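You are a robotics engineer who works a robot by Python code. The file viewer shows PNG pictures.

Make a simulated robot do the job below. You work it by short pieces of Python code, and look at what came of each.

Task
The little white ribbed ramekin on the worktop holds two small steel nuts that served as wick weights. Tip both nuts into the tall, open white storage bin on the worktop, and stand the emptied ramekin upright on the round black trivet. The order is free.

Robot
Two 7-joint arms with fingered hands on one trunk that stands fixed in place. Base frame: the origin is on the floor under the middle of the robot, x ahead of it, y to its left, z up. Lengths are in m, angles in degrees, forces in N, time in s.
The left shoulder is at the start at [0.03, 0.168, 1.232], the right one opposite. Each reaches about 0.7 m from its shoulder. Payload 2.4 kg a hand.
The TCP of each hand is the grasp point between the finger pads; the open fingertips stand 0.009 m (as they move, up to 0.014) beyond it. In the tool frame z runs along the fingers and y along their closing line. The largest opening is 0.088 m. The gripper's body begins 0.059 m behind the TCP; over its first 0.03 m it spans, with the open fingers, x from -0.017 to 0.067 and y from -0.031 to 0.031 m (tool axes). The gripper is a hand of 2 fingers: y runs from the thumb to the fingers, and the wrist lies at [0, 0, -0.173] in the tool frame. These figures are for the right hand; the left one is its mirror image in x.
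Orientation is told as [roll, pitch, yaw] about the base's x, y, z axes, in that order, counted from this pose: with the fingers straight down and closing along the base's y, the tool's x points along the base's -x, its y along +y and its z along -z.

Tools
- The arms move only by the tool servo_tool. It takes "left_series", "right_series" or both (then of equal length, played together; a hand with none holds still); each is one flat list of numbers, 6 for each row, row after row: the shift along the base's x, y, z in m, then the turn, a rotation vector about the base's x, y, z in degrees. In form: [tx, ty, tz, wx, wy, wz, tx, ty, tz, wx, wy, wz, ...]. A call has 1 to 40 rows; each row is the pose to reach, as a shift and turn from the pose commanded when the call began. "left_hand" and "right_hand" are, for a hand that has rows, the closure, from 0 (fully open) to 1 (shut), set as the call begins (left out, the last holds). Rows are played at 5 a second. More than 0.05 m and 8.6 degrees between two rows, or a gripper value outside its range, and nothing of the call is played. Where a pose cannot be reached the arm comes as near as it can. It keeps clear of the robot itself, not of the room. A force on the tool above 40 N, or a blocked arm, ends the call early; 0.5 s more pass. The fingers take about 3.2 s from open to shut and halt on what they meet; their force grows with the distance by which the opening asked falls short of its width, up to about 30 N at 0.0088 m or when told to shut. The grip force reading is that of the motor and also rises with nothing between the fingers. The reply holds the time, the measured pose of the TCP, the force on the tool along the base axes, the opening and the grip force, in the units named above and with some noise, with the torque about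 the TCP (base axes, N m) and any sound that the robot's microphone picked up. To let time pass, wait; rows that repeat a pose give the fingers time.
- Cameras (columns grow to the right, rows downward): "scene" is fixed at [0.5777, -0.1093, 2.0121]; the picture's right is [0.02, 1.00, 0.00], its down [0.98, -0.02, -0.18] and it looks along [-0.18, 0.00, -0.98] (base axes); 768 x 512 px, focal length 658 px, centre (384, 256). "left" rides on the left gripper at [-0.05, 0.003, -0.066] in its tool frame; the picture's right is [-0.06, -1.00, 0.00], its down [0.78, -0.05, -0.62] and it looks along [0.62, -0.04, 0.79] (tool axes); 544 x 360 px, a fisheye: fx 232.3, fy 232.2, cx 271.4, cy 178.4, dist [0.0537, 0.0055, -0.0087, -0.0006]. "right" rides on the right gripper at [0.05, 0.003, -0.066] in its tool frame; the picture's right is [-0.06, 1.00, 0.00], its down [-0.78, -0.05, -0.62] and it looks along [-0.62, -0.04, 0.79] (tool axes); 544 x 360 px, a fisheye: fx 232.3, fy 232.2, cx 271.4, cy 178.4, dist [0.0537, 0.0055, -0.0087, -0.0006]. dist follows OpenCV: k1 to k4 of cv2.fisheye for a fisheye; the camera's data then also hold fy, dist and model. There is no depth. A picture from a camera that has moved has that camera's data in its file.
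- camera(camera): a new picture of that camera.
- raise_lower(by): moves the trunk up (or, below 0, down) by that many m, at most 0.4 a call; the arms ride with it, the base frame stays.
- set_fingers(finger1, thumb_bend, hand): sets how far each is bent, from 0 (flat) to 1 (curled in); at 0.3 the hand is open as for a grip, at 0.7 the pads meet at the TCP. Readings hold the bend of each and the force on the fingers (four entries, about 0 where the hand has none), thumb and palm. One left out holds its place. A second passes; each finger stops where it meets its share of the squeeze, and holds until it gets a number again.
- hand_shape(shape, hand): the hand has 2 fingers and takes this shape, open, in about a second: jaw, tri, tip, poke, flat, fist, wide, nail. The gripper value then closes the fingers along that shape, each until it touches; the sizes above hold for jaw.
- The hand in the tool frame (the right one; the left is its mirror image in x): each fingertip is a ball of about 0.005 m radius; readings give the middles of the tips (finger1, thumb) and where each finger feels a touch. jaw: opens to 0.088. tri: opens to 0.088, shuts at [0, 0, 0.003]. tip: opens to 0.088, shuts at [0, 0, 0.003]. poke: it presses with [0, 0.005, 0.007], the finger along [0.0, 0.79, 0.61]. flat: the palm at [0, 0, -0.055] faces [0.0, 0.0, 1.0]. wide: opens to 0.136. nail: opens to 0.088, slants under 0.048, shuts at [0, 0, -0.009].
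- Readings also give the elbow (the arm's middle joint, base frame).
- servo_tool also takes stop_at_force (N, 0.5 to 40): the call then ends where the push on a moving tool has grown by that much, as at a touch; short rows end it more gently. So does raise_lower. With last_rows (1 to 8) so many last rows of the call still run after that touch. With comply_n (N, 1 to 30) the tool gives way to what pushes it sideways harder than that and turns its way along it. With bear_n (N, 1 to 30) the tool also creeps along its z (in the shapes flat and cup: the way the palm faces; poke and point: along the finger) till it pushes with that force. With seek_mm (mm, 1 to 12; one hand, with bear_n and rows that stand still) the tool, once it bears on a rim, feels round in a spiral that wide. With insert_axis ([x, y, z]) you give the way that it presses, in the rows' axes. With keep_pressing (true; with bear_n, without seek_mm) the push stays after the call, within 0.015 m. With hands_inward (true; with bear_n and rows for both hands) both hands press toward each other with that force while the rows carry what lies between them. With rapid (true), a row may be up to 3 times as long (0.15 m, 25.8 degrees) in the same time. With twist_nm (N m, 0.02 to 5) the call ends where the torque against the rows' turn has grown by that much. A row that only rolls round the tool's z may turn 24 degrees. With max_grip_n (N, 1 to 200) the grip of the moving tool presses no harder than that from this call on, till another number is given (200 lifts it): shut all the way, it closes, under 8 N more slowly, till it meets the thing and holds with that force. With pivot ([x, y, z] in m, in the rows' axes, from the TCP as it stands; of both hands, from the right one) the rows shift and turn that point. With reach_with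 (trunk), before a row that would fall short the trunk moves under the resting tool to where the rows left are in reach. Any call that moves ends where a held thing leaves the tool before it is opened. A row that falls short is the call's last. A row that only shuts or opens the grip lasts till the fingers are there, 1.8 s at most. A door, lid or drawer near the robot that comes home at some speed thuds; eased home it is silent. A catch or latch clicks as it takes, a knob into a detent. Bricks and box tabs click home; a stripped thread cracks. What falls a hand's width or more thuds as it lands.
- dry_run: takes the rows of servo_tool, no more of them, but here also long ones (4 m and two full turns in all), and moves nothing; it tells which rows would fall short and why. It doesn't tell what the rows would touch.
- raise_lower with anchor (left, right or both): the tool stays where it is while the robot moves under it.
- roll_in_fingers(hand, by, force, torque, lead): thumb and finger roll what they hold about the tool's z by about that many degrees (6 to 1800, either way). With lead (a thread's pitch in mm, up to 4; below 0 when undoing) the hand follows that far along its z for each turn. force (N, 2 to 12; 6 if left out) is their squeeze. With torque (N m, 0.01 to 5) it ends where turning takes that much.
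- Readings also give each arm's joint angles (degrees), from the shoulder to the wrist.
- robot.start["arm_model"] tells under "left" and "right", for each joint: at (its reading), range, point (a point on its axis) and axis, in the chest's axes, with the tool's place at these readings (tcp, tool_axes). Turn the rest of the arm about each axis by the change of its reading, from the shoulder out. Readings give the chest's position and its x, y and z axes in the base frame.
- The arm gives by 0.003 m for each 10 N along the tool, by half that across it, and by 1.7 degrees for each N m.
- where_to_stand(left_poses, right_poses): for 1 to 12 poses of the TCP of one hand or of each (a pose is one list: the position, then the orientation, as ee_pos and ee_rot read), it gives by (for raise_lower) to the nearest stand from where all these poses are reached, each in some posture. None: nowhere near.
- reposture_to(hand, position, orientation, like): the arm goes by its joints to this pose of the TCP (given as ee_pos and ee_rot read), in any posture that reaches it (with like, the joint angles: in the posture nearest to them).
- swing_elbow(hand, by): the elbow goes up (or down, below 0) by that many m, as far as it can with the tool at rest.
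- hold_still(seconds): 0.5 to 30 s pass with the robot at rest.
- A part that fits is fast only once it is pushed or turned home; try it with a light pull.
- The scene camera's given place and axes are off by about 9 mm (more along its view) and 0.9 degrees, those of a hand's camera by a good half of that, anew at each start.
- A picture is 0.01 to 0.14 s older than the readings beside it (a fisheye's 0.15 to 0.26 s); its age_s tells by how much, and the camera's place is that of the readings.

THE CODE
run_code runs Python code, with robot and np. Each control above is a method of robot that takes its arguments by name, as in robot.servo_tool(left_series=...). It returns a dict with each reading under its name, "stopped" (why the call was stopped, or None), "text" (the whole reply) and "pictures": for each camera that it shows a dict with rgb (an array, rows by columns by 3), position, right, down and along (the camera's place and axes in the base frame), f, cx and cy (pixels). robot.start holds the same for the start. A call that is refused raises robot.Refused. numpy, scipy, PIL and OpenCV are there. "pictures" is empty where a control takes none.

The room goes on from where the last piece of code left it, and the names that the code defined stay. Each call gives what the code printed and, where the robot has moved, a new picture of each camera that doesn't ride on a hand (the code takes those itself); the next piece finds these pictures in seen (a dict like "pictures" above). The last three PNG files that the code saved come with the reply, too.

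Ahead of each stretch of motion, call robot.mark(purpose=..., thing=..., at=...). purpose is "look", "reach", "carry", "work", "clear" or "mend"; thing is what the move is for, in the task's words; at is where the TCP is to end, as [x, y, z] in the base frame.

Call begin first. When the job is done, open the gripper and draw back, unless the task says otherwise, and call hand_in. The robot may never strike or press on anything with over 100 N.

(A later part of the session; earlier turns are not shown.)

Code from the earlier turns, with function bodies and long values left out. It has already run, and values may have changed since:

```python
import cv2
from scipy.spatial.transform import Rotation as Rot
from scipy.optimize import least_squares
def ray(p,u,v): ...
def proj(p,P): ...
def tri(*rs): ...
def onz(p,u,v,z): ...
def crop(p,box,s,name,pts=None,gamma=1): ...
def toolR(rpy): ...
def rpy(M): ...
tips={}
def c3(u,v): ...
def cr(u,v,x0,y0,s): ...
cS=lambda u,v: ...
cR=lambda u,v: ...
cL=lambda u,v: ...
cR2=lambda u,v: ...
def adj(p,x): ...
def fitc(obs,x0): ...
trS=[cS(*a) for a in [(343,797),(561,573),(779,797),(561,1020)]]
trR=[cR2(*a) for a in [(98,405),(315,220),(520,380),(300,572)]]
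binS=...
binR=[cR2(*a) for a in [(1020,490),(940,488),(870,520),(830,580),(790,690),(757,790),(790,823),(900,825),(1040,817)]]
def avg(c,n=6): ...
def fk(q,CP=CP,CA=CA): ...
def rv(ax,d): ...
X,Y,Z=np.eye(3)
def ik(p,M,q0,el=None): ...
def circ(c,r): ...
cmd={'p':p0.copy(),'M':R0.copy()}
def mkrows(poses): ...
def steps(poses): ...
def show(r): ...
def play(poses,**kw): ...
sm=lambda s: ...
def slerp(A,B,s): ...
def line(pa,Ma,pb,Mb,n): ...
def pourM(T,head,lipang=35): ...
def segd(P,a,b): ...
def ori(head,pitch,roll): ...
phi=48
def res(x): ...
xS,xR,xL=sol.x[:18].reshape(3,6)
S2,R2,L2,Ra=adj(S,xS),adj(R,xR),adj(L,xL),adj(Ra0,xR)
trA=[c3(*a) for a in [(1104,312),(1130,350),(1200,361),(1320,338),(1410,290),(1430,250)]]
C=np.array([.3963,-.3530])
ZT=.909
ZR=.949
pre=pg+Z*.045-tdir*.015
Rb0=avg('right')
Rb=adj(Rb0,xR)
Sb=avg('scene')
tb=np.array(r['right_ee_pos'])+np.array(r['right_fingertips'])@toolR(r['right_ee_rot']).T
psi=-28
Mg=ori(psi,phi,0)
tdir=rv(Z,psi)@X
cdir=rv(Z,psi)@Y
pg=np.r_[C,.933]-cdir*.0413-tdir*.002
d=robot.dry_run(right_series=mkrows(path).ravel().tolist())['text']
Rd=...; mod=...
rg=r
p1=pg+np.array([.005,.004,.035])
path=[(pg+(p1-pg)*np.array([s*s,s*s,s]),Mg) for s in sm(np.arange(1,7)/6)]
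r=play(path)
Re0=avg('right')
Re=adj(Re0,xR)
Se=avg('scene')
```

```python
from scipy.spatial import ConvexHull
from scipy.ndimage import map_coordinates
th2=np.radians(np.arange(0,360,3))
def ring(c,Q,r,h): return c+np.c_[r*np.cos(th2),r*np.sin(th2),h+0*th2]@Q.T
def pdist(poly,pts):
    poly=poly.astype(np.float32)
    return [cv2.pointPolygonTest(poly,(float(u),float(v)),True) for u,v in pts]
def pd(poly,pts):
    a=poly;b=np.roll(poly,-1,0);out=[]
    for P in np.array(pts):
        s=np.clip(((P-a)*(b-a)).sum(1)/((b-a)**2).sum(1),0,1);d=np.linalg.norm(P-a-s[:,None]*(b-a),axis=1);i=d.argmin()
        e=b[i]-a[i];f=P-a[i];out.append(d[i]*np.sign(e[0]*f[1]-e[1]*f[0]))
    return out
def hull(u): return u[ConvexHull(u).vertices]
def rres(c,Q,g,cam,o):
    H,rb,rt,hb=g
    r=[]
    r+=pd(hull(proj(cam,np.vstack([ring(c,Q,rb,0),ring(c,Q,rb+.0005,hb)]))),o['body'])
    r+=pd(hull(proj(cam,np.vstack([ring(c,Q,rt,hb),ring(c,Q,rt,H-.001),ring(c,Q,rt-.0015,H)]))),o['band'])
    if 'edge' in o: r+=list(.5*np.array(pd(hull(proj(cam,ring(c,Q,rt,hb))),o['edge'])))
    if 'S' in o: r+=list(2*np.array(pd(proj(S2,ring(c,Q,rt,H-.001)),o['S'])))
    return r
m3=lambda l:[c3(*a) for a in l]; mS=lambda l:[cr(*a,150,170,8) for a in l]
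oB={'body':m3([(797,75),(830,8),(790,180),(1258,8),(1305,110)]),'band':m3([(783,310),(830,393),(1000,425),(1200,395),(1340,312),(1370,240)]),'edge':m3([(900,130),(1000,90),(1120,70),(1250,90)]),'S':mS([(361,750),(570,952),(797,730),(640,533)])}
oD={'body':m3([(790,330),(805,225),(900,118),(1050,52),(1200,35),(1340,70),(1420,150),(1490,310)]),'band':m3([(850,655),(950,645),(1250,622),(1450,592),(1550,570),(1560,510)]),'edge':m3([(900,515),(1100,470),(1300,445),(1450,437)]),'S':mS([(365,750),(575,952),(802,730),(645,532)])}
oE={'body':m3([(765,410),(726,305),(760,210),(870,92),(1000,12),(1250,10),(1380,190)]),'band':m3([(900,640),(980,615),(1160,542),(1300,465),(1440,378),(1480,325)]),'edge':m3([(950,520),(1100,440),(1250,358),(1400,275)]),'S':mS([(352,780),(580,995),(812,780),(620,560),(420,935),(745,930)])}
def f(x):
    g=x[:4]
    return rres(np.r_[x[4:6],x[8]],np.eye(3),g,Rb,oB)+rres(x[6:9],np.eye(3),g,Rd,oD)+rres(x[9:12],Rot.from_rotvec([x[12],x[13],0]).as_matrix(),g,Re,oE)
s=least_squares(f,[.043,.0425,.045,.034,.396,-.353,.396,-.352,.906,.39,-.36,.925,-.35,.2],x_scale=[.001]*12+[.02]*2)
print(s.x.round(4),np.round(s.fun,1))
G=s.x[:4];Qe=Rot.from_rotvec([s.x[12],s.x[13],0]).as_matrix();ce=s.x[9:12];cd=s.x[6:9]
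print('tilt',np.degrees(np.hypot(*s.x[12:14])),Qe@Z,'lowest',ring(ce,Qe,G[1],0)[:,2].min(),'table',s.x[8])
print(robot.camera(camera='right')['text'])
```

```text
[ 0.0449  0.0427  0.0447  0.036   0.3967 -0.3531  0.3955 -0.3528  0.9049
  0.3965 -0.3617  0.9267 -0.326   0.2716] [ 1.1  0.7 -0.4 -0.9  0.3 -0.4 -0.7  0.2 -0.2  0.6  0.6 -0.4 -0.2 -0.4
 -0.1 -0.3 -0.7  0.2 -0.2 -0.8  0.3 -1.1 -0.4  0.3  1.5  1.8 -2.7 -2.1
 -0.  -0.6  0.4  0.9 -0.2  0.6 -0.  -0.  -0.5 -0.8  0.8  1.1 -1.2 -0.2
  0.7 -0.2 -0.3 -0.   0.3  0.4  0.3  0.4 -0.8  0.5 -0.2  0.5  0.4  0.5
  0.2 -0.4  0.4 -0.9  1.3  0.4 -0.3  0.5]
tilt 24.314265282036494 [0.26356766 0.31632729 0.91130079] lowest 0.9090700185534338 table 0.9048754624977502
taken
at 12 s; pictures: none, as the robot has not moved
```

```python
for z in np.arange(1.11,1.131,.005):
    poly=np.array([onz(S2,u,v,z)[:2] for u,v in binS],np.float32)
    print(round(z,3),np.round([cv2.pointPolygonTest(poly*1000,tuple(map(float,onz(R2,u,v,z)[:2]*1000)),True) for u,v in binR]),poly.min(0),poly.max(0))
def shape(c,Q): return np.vstack([ring(c,Q,G[2],G[0]),ring(c,Q,G[1],0)])
def intool(P,r): return (P-np.array(r['right_ee_pos']))@toolR(r['right_ee_rot'])
T0=intool(shape(cd,np.eye(3)),rg);T1=intool(shape(ce,Qe),r)
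a0=toolR(rg['right_ee_rot']).T@Z;a1=toolR(r['right_ee_rot']).T@Qe@Z;print(a0,a1)
BC=np.array([.597,-.031])
def pourpose_raw(s):
    M=ori(16+38*s,36-44*s,-5+145*s);w0=T0@M.T;w1=T1@M.T;cen=(w0[:120].mean(0)+w1[:120].mean(0))/2
    tgt=BC+[.004,-.002]+np.array([-.02,-.06])*max(0,1-s/.6)**2
    return np.r_[tgt-cen[:2],1.14-min(w0[:,2].min(),w1[:,2].min())],M
ss=np.linspace(0,1.15,24);PP=np.array([pourpose_raw(s)[0] for s in ss]);co=np.polyfit(ss,PP,4)
def pourpose(s): return np.array([np.polyval(co[:,k],s) for k in range(3)]),pourpose_raw(s)[1]
q=np.array(r['right_joint angles'])
pA,MA=pourpose(0)
def bez(P,s):
    P=[np.array(a,float) for a in P]
    while len(P)>1: P=[a+(b-a)*s for a,b in zip(P,P[1:])]
    return P[0]
n=20
carry=[(bez([cmd['p'],[.395,-.365,1.14],[.47,-.25,1.215],pA],sm(i/n)),slerp(Mg,MA,sm(i/n))) for i in range(1,n+1)]
print(steps(carry))
seq=carry[1::2]+[pourpose(s) for s in np.linspace(.1,1.1,11)]
for p,M in seq:
    q,e,el=ik(p,M,q,np.array([.1,-.37,1.03]));w=p-.173*M[:,2];W=np.vstack([T0,T1])@M.T+p
    near=W[(W[:,0]>.49)&(W[:,1]>-.14)]
    lips=[(T[:120]@M.T+p)[(T[:120]@M.T)[:,2].argmin()].round(3) for T in (T0,T1)]
    print(p.round(3),q.round(),round(segd(tips['left'][1],el,w),3),'low',near[:,2].min().round(3) if len(near) else None,'tilt',[round(np.degrees(np.arccos((M@a)[2]))) for a in (a0,a1)],*lips)
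print(robot.dry_run(right_series=mkrows(seq).ravel().tolist())['text'])
```

```text
1.11 [ 10.   9.   8.   6.   7.  -0. -10. -12. -13.] [ 0.5156712  -0.11106675] [0.6767447  0.04883654]
1.115 [ 5.  4.  4.  3.  4. -0. -6. -6. -6.] [ 0.5159933  -0.11103263] [0.6761811  0.04799139]
1.12 [ 1. -1. -1. -0.  1. -0. -2. -1. -1.] [ 0.51631534 -0.11099852] [0.67561746 0.04714625]
1.125 [-3. -6. -5. -4. -2. -1.  2.  4.  5.] [ 0.51663744 -0.1109644 ] [0.67505383 0.04630111]
1.13 [ -7. -11. -10.  -7.  -5.  -4.   6.  10.  10.] [ 0.5169595  -0.11093029] [0.6744902  0.04545597]
[-0.66783256 -0.00259813 -0.74430701] [-0.67228395  0.39918135 -0.62344891]
(np.float64(0.03083169065567688), np.float64(3.173261739577527))
[ 0.382 -0.383  0.982] [  -3.   42.   12.  117. -158.   77.  125.] 0.317 low None tilt [1, 24] [ 0.359 -0.362  1.   ] [ 0.436 -0.314  0.965]
[ 0.387 -0.375  1.019] [   2.   42.   15.  120. -154.   83.  120.] 0.294 low None tilt [2, 23] [ 0.361 -0.352  1.036] [ 0.436 -0.302  1.003]
[ 0.398 -0.359  1.066] [  10.   42.   15.  122. -149.   91.  117.] 0.263 low None tilt [3, 22] [ 0.369 -0.336  1.083] [ 0.439 -0.281  1.052]
[ 0.417 -0.333  1.113] [  22.   44.    9.  122. -145.   97.  116.] 0.227 low None tilt [5, 21] [ 0.385 -0.31   1.13 ] [ 0.449 -0.25   1.101]
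[ 0.445 -0.296  1.153] [  36.   44.   -1.  119. -141.   98.  118.] 0.189 low None tilt [7, 20] [ 0.409 -0.274  1.168] [ 0.464 -0.21   1.142]
[ 0.48  -0.252  1.179] [  49.   42.  -13.  112. -139.   95.  118.] 0.152 low None tilt [8, 20] [ 0.44  -0.233  1.193] [ 0.487 -0.165  1.169]
[ 0.517 -0.209  1.192] [  59.   38.  -23.  104. -139.   90.  117.] 0.124 low 1.141 tilt [10, 20] [ 0.474 -0.191  1.205] [ 0.512 -0.122  1.183]
[ 0.552 -0.171  1.195] [  65.   33.  -30.   94. -138.   83.  115.] 0.114 low 1.144 tilt [11, 20] [ 0.506 -0.155  1.207] [ 0.538 -0.086  1.185]
[ 0.577 -0.145  1.192] [  68.   29.  -35.   86. -138.   77.  112.] 0.117 low 1.141 tilt [12, 20] [ 0.529 -0.129  1.203] [ 0.557 -0.061  1.182]
[ 0.587 -0.135  1.19 ] [  69.   27.  -36.   83. -138.   75.  111.] 0.12 low 1.139 tilt [13, 21] [ 0.539 -0.121  1.201] [ 0.563 -0.053  1.181]
[ 0.604 -0.116  1.205] [  72.   25.  -38.   78. -136.   68.   93.] 0.12 low 1.141 tilt [18, 33] [ 0.54  -0.079  1.203] [ 0.566 -0.043  1.177]
[ 0.616 -0.096  1.215] [  74.   23.  -39.   74. -133.   61.   75.] 0.12 low 1.14 tilt [28, 47] [ 0.549 -0.055  1.196] [ 0.573 -0.037  1.169]
[ 0.624 -0.079  1.222] [  74.   21.  -40.   71. -130.   55.   56.] 0.122 low 1.139 tilt [39, 60] [ 0.557 -0.043  1.184] [ 0.582 -0.034  1.16 ]
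[ 0.626 -0.063  1.226] [  74.   20.  -41.   70. -126.   49.   37.] 0.125 low 1.14 tilt [52, 74] [ 0.565 -0.038  1.171] [ 0.594 -0.031  1.15 ]
[ 0.625 -0.05   1.228] [  73.   20.  -41.   69. -121.   43.   18.] 0.13 low 1.141 tilt [65, 88] [ 0.574 -0.036  1.159] [ 0.605 -0.033  1.143]
[ 0.619 -0.039  1.228] [  71.   21.  -41.   70. -115.   38.   -3.] 0.137 low 1.14 tilt [77, 101] [ 0.583 -0.037  1.149] [ 0.617 -0.032  1.14 ]
[ 0.611 -0.031  1.228] [  69.   21.  -41.   72. -107.   34.  -25.] 0.145 low 1.14 tilt [90, 114] [ 0.593 -0.036  1.143] [ 0.629 -0.029  1.14 ]
[ 0.6   -0.025  1.225] [ 66.  22. -41.  73. -97.  30. -49.] 0.155 low 1.14 tilt [103, 127] [ 0.603 -0.035  1.14 ] [ 0.637 -0.025  1.144]
[ 0.589 -0.022  1.221] [ 63.  23. -40.  74. -83.  27. -77.] 0.167 low 1.139 tilt [116, 139] [ 0.611 -0.033  1.139] [ 0.641 -0.015  1.15 ]
[ 0.578 -0.019  1.213] [  61.   23.  -40.   74.  -67.   27. -108.] 0.182 low 1.14 tilt [127, 148] [ 0.618 -0.03   1.14 ] [ 0.638 -0.005  1.155]
[ 0.57  -0.017  1.201] [  59.   23.  -41.   71.  -49.   29. -141.] 0.201 low 1.141 tilt [138, 153] [ 0.622 -0.021  1.141] [0.624 0.009 1.157]
every row is in reach
right fingertips at the last pose, as now bent (base frame): [[0.577, -0.017, 1.199], [0.568, -0.016, 1.202]]
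at 12 s; pictures: scene
```

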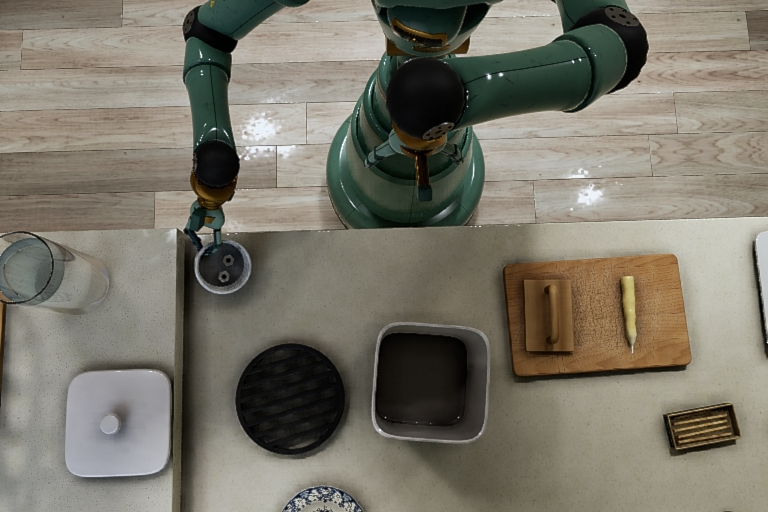

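```python
robot.mark(purpose='carry',thing='ramekin with the nuts, to the storage bin',at=pA.round(3).tolist())
r=play(carry)
def look(box=(300,220,520,460),s=5):
    global Rn,Sn
    Rn=adj(avg('right'),xR);Sn=avg('scene')
    W=T1[::2]@toolR(r['right_ee_rot']).T+np.array(r['right_ee_pos'])
    crop(Rn,(0,0,544,360),3,'a.png',proj(Rn,W),.8)
    crop(Sn,box,s,'b.png',None,.7)
look()
```

```text
time_s: 16.4
right_ee_pos: [0.5879, -0.1357, 1.191]
right_ee_rot: [7.2, -53.6, 7.3]
right_ft_force: [-0.3, -0.6, -3.2]
right_wrist_torque: [-0.07, 0.0, -0.01]
right_width: 0.0023
right_grip_force: 29.8
right_shape: jaw
right_bend: [0.69, 0.71]
right_finger forces: [28.0, 0.0, 0.0, 0.1, 27.5, 0.1]
right_fingertips: [[0.0, 0.0056, 0.0033], [-0.0005, -0.0019, 0.0013]]
right_touch: [[-0.0007, 0.004, 0.0027], [0.001, -0.0011, 0.0016]]
right_joint angles: [66.2, 22.6, -28.1, 84.4, -142.8, 79.3, 107.1]
right_elbow: [0.2707, -0.2596, 1.1383]
right joints allow a turn about the tool's z of: [80.0, -300.0]
trunk travel left (down, up): [-0.461, 0.389]
chest position: [0.0149, -0.0006, 1.2323]
chest axes: [[0.999, 0.0001, -0.0453], [0.0, 1.0, 0.0009], [0.0453, -0.0009, 0.999]] 
stopped: None
at 16 s; pictures: scene, a.png, b.png
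```

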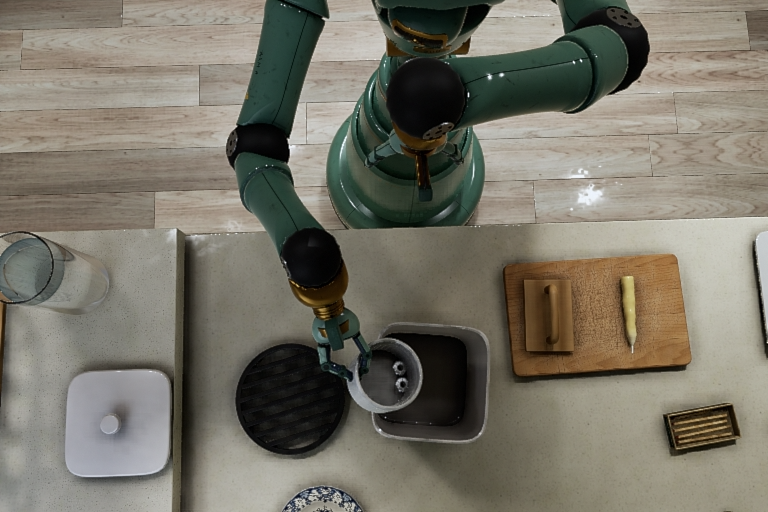

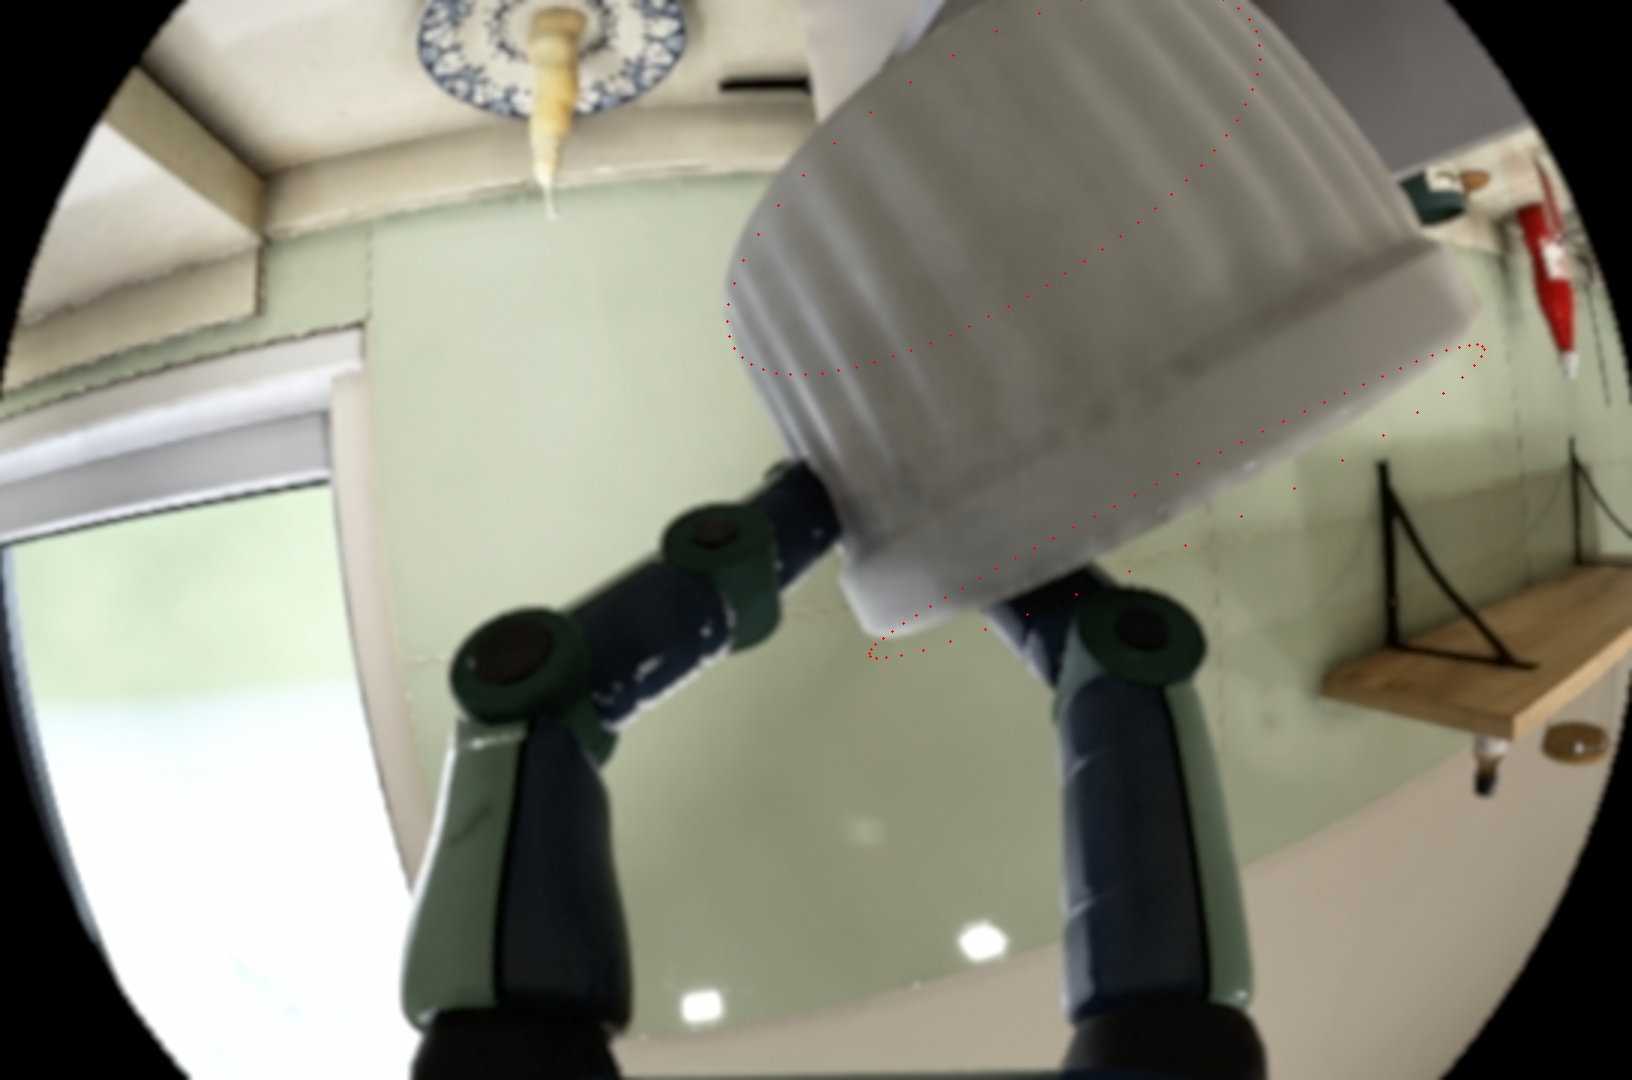

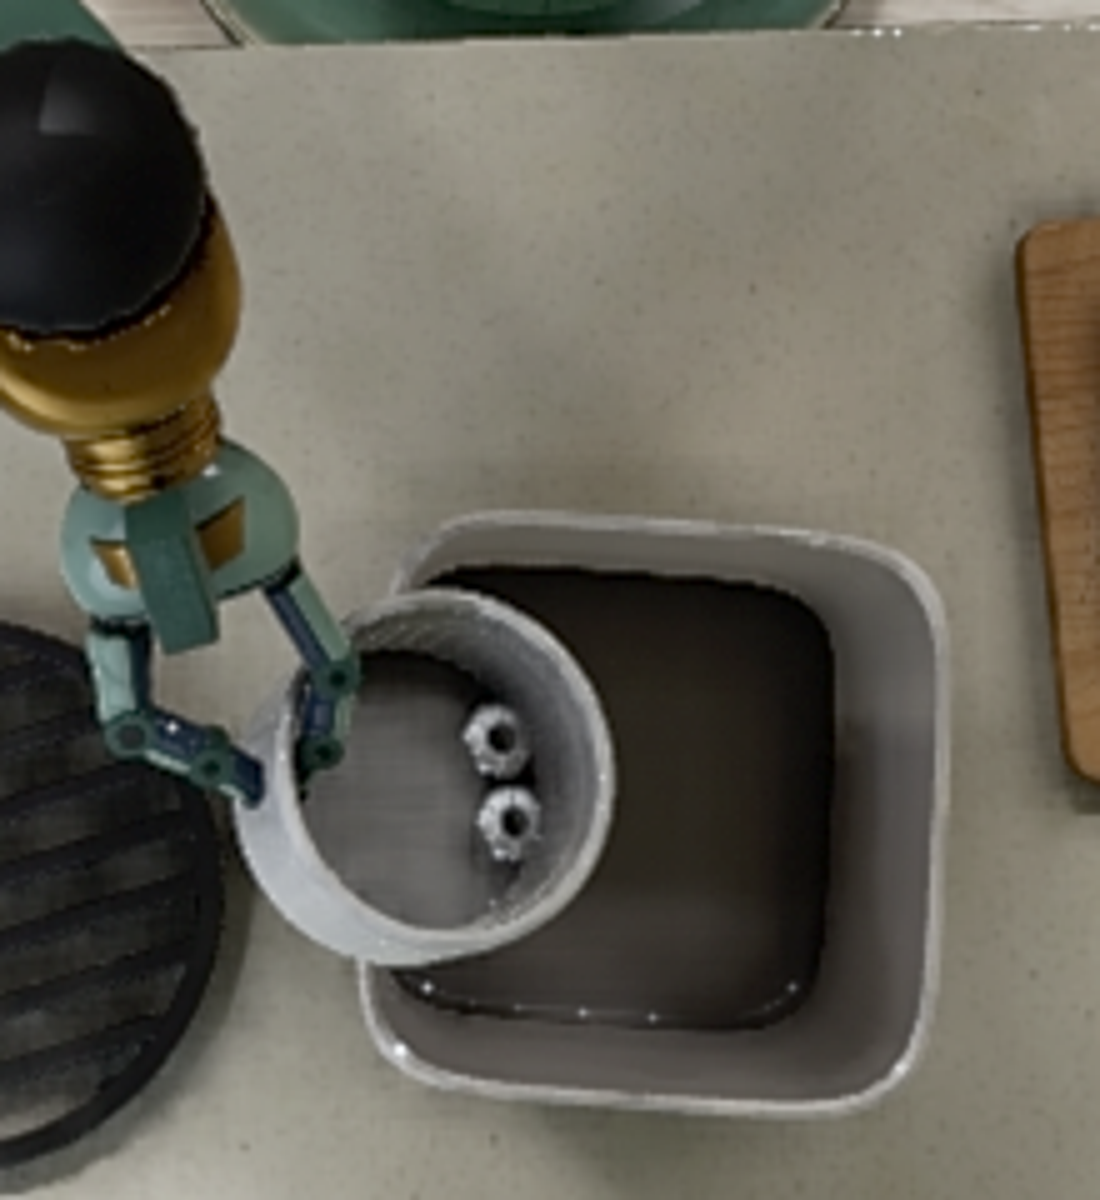

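```python
def ease(n,a=.25):
    t=(np.arange(n)+.5)/n;v=np.minimum(1,np.minimum(t,1-t)/a);v=sm(v);return np.cumsum(v)/v.sum()
path=[pourpose(s) for s in ease(30)]
print(steps(path))
d=robot.dry_run(right_series=mkrows(path).ravel().tolist())['text'];print(d)
if d.startswith('every') and steps(path)[1]<8.55:
    robot.mark(purpose='work',thing='tip the nuts from the ramekin into the storage bin',at=path[-1][0].round(3).tolist())
    r=play(path)
    look()
```

```text
(np.float64(0.011084435361274462), np.float64(7.657860799278809))
every row is in reach
right fingertips at the last pose, as now bent (base frame): [[0.584, -0.019, 1.21], [0.577, -0.018, 1.215]]
time_s: 22.7
right_ee_pos: [0.5792, -0.0195, 1.2122]
right_ee_rot: [-102.3, 48.9, 134.6]
right_ft_force: [0.0, 0.1, -1.9]
right_wrist_torque: [0.06, 0.05, -0.02]
right_width: 0.0041
right_grip_force: 29.6
right_shape: jaw
right_bend: [0.71, 0.72]
right_finger forces: [26.9, 0.1, 0.0, 0.0, 25.3, 0.0]
right_fingertips: [[0.0012, 0.005, 0.0008], [-0.0002, -0.0043, 0.0021]]
right_touch: [[0.001, 0.0033, 0.0032], [0.0005, -0.0026, 0.002]]
right_joint angles: [57.4, 20.0, -32.9, 75.6, -76.7, 31.0, -102.6]
right_elbow: [0.2538, -0.2452, 1.1018]
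right joints allow a turn about the tool's z of: [360.0, -70.0]
trunk travel left (down, up): [-0.461, 0.389]
chest position: [0.0148, -0.0004, 1.2323]
chest axes: [[0.999, 0.0, -0.0452], [0.0, 1.0, 0.0008], [0.0452, -0.0008, 0.999]]
heard: thud, thud 
stopped: None
at 23 s; pictures: scene, a.png, b.png
```

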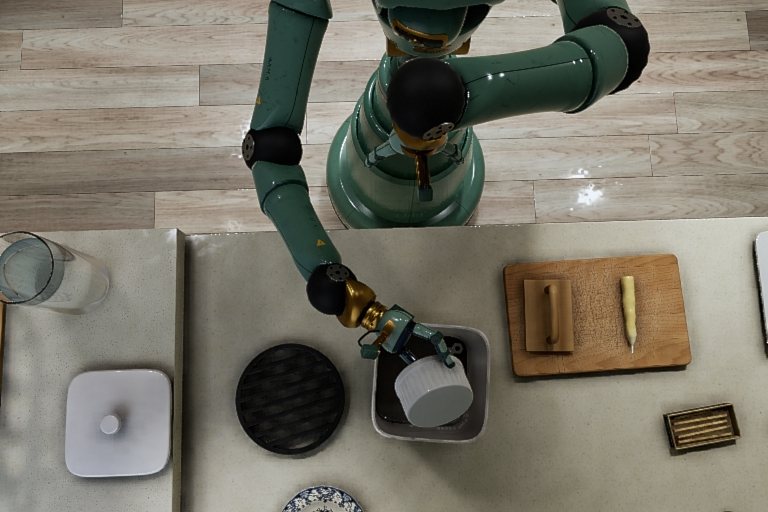

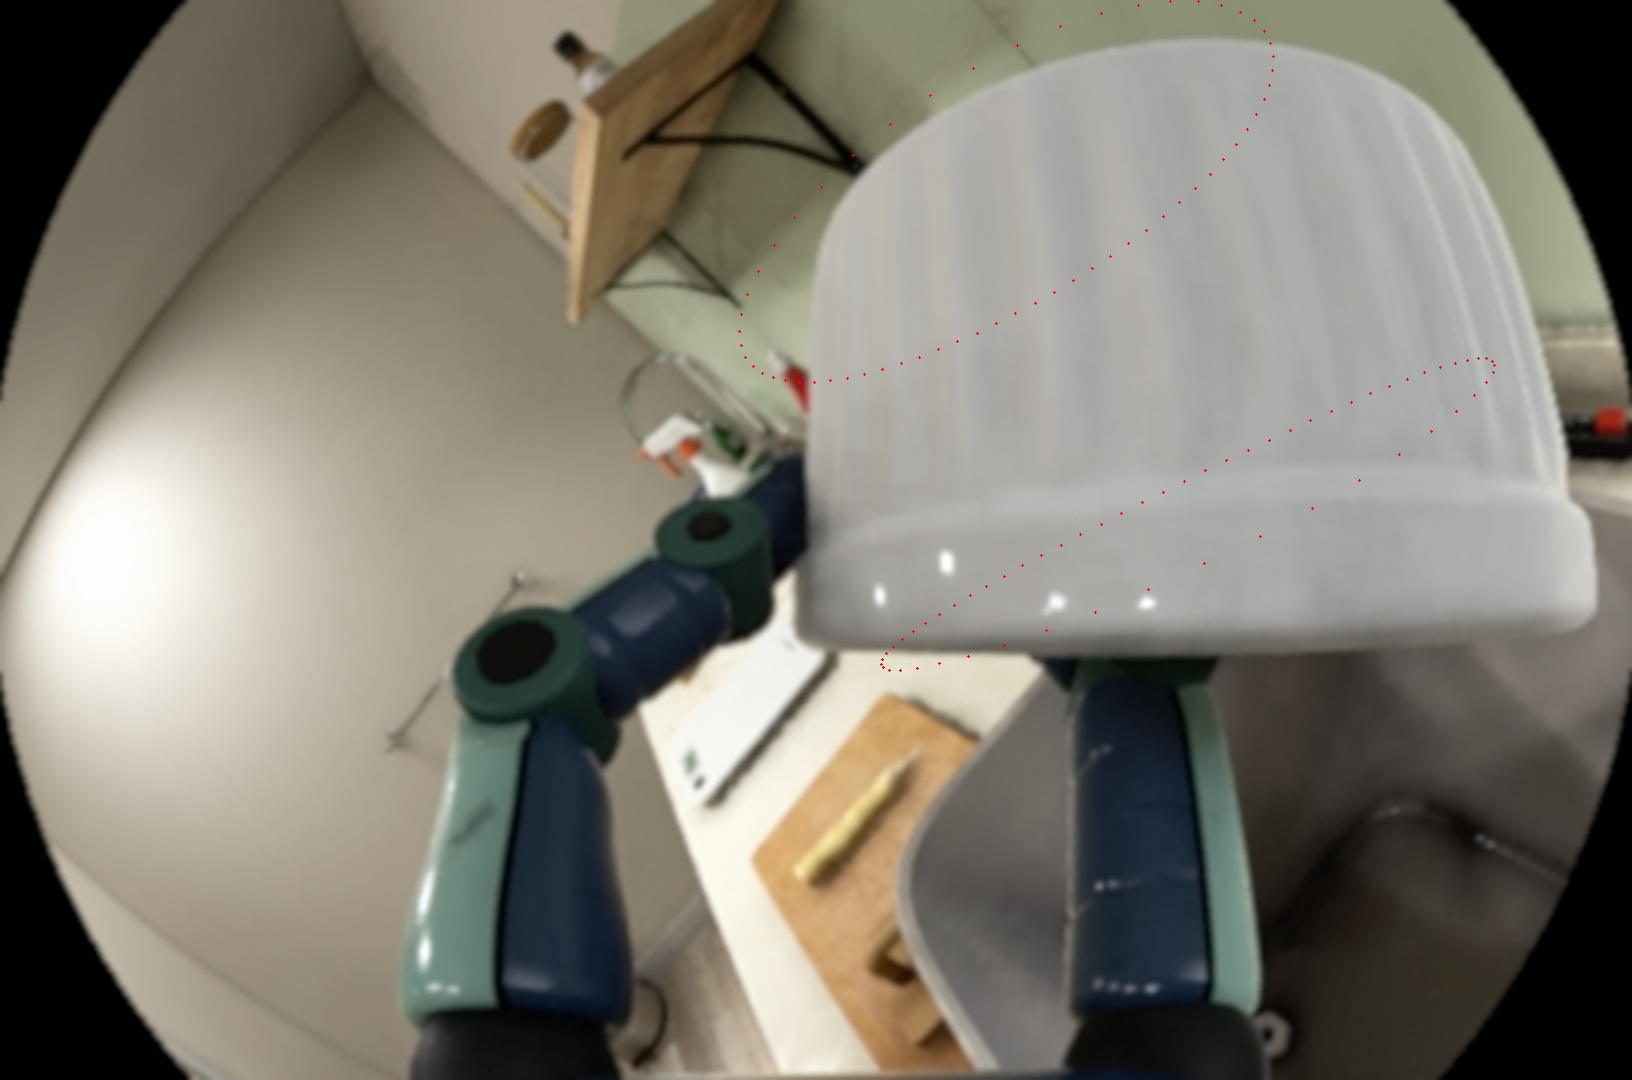

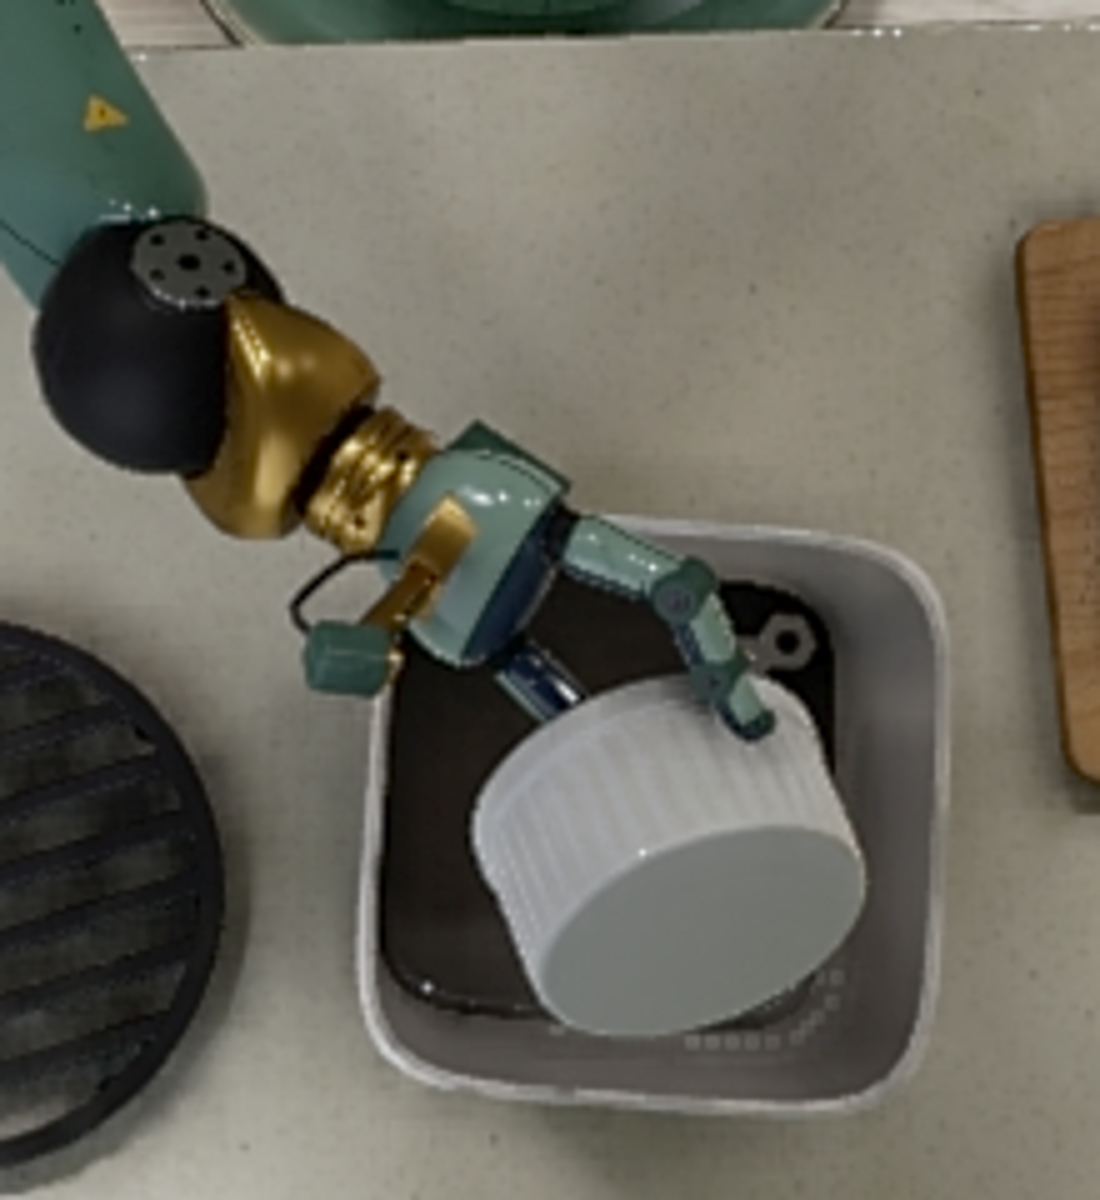

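```python
trB=m3([(1147,465),(1175,485),(1250,488),(1400,458),(1490,422),(1520,392)])
print('trivet',fitc([(S2,trS),(R2,trR),(Ra,trA),(Rb,trB)],[.62,-.25,.92,.089]))
def ft(x):
    r=[]
    for cam,pts in [(S2,trS),(R2,trR),(Ra,trA),(Rb,trB)]:
        r+=pd(hull(proj(cam,np.vstack([ring(x[:3],np.eye(3),x[3],-.001),ring(x[:3],np.eye(3),x[3],-.006)]))),pts)
    return r
s=least_squares(ft,[.62,-.25,.92,.089],x_scale=.001);print(s.x.round(4),np.round(s.fun,1));TV=s.x[:3]
Mt=rv(Z,8)@rv(tdir,20)@Mg
z=Mt[:,2];hd=np.degrees(np.arctan2(z[1],z[0]));pi_=np.degrees(np.arcsin(-z[2]));ro=-Rot.from_matrix(ori(hd,pi_,0).T@Mt).as_rotvec(degrees=True)[2];print(hd,pi_,ro,Mt@a1)
pt=TV-Mt@T1[120:].mean(0);ph=pt+Z*.05;print(pt)
back=[]
for u in ease(36,.2):
    k=np.interp(u,[0,.6,.7,.8,.9,1],[0,.76,.87,.95,.99,1])
    back.append((bez([cmd['p'],[.63,-.05,1.25],[.63,-.13,1.25],[.61,-.28,1.25],ph+Z*.13,ph],u),ori(54+(hd-54)*k,-8+(pi_+8)*k,140+(ro-140)*k)))
print(steps(back))
q=np.array(r['right_joint angles'])
HB=np.array([[.067,0,-.059],[.067,0,-.09],[-.037,0,-.065],[-.037,0,-.095]])
for p,M in back[1::2]:
    q,e,el=ik(p,M,q,np.array([.1,-.37,1.03]));w=p-.173*M[:,2];W=np.vstack([T0,T1,HB])@M.T+p
    dd=np.linalg.norm(np.maximum(0,np.maximum([.514,-.113,.9]-W,W-[.678,.05,1.12])),axis=1).min()
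    print(p.round(3),q.round(),round(e,1),round(segd(tips['left'][1],el,w),3),'bin',round(dd,3))
print(robot.dry_run(right_series=mkrows(back+[(pt,Mt)]).ravel().tolist())['text'])
```

```text
trivet (array([ 0.6225, -0.2479,  0.9166,  0.0892]), np.float64(0.0063))
[ 0.6215 -0.2473  0.9183  0.0886] [-0.3 -1.3 -0.2  0.1  0.3  0.8 -0.2 -0.5  0.7 -0.6 -0.4  0.2 -0.9 -0.3
  0.4 -0.4 -0.5  1.1  1.3  0.8]
0.7993734128671304 44.29298933935553 -28.543758134901797 [0.09893927 0.03080785 0.99461646]
[ 0.60258822 -0.28314344  0.94631279]
(np.float64(0.020537296055889352), np.float64(9.071900560624007))
[ 0.579 -0.02   1.214] [  61.   23.  -40.   74.  -67.   27. -106.] 0.0 0.181 bin 0.021
[ 0.586 -0.024  1.218] [ 63.  24. -41.  73. -73.  27. -95.] 0.0 0.176 bin 0.021
[ 0.596 -0.036  1.226] [ 65.  24. -40.  73. -85.  28. -71.] 0.0 0.166 bin 0.023
[ 0.607 -0.054  1.234] [ 67.  24. -39.  73. -98.  32. -43.] 0.0 0.158 bin 0.028
[ 0.614 -0.077  1.238] [  69.   26.  -38.   73. -108.   38.  -19.] 0.0 0.153 bin 0.03
[ 0.617 -0.104  1.24 ] [  70.   27.  -36.   73. -115.   44.    2.] 0.0 0.153 bin 0.032
[ 0.619 -0.132  1.238] [  71.   29.  -34.   74. -120.   49.   21.] 0.0 0.157 bin 0.033
[ 0.619 -0.161  1.232] [  71.   30.  -33.   73. -124.   55.   39.] 0.0 0.165 bin 0.034
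[ 0.617 -0.19   1.222] [  71.   31.  -32.   73. -127.   60.   56.] 0.0 0.173 bin 0.04
[ 0.615 -0.216  1.206] [  70.   32.  -31.   72. -130.   64.   73.] 0.0 0.183 bin 0.049
[ 0.612 -0.238  1.186] [  69.   33.  -30.   72. -133.   67.   89.] 0.0 0.194 bin 0.056
[ 0.609 -0.257  1.159] [  67.   34.  -29.   70. -136.   69.  103.] 0.0 0.205 bin 0.062
[ 0.606 -0.27   1.127] [  64.   34.  -29.   69. -138.   68.  114.] 0.0 0.219 bin 0.071
[ 0.604 -0.278  1.091] [  60.   34.  -29.   68. -140.   66.  121.] 0.0 0.235 bin 0.08
[ 0.603 -0.282  1.05 ] [  57.   33.  -30.   66. -141.   61.  126.] 0.0 0.255 bin 0.084
[ 0.603 -0.283  1.016] [  54.   33.  -32.   63. -141.   56.  127.] 0.0 0.272 bin 0.086
[ 0.603 -0.283  0.999] [  53.   32.  -33.   61. -141.   53.  127.] 0.0 0.28 bin 0.086
[ 0.603 -0.283  0.996] [  53.   32.  -33.   60. -141.   53.  128.] 0.0 0.282 bin 0.086
right hand would fall short: row 28 (row 28: the arm is stretched; short by 0.011 m and 205.0 degrees; another posture of the arm reaches the last pose; with reach_with the robot looks for a place from which the rows are in reach)
right fingertips at the last pose, as now bent (base frame): [[0.605, -0.279, 0.947], [0.603, -0.287, 0.944]]
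at 23 s; pictures: scene
```

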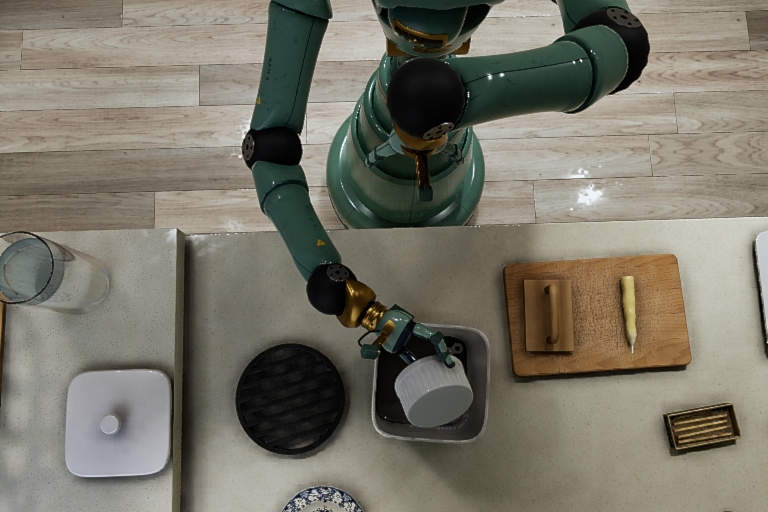

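```python
def mkrows(poses):
    out=[];prev=np.zeros(3)
    for p,M in poses:
        w=Rot.from_matrix(M@cmd['M'].T).as_rotvec(degrees=True);n=np.linalg.norm(w)
        if n>90:
            w2=w*(n-360)/n
            if np.linalg.norm(w2-prev)<np.linalg.norm(w-prev): w=w2
        prev=w;out.append(np.r_[np.array(p)-cmd['p'],w])
    return np.array(out)
back=[]
for u in ease(40,.16):
    k=np.interp(u,[0,.65,.75,.85,.93,1],[0,.78,.89,.965,.995,1])
    back.append((bez([cmd['p'],[.63,-.05,1.25],[.63,-.13,1.25],[.61,-.28,1.25],ph+Z*.13,ph],u),ori(54+(hd-54)*k,-8+(pi_+8)*k,140+(ro-140)*k)))
print(steps(back),np.linalg.norm(np.diff(mkrows(back)[:,3:],axis=0),axis=1).max())
cl=min(np.linalg.norm(np.maximum(0,np.maximum([.514,-.113,.9]-(np.vstack([T0,T1,HB])@M.T+p),(np.vstack([T0,T1,HB])@M.T+p)-[.678,.05,1.12])),axis=1).min() for p,M in back);print(cl)
d=robot.dry_run(right_series=mkrows(back).ravel().tolist())['text'];print(d)
if d.startswith('every') and cl>.018:
    robot.mark(purpose='carry',thing='emptied ramekin, to the trivet',at=pt.round(3).tolist())
    r=play(back)
    look((210,280,510,480),5)
```

```text
(np.float64(0.018139621303552848), np.float64(7.441649330154271)) 7.903710056689846
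0.02043115362910819
every row is in reach
right fingertips at the last pose, as now bent (base frame): [[0.605, -0.279, 0.997], [0.603, -0.287, 0.994]]
time_s: 31.0
right_ee_pos: [0.6026, -0.2842, 0.995]
right_ee_rot: [26.1, -39.0, -37.2]
right_ft_force: [0.2, 0.3, -1.6]
right_wrist_torque: [-0.08, 0.02, -0.02]
right_width: 0.0042
right_grip_force: 30.0
right_shape: jaw
right_bend: [0.69, 0.72]
right_finger forces: [27.0, 0.0, 0.1, 0.1, 26.9, 0.0]
right_fingertips: [[0.0004, 0.0063, 0.0036], [-0.0004, -0.0024, 0.0004]]
right_touch: [[-0.0002, 0.0052, 0.0015], [0.0013, 0.0007, 0.0024]]
right_joint angles: [53.4, 33.9, -35.3, 62.4, -140.3, 52.8, 129.7]
right_elbow: [0.225, -0.3051, 1.1002]
right joints allow a turn about the tool's z of: [60.0, -330.0]
trunk travel left (down, up): [-0.461, 0.389]
chest position: [0.0148, -0.0007, 1.2313]
chest axes: [[0.999, 0.0001, -0.0451], [0.0, 1.0, 0.0014], [0.0451, -0.0014, 0.999]] 
stopped: None
at 31 s; pictures: scene, a.png, b.png
```

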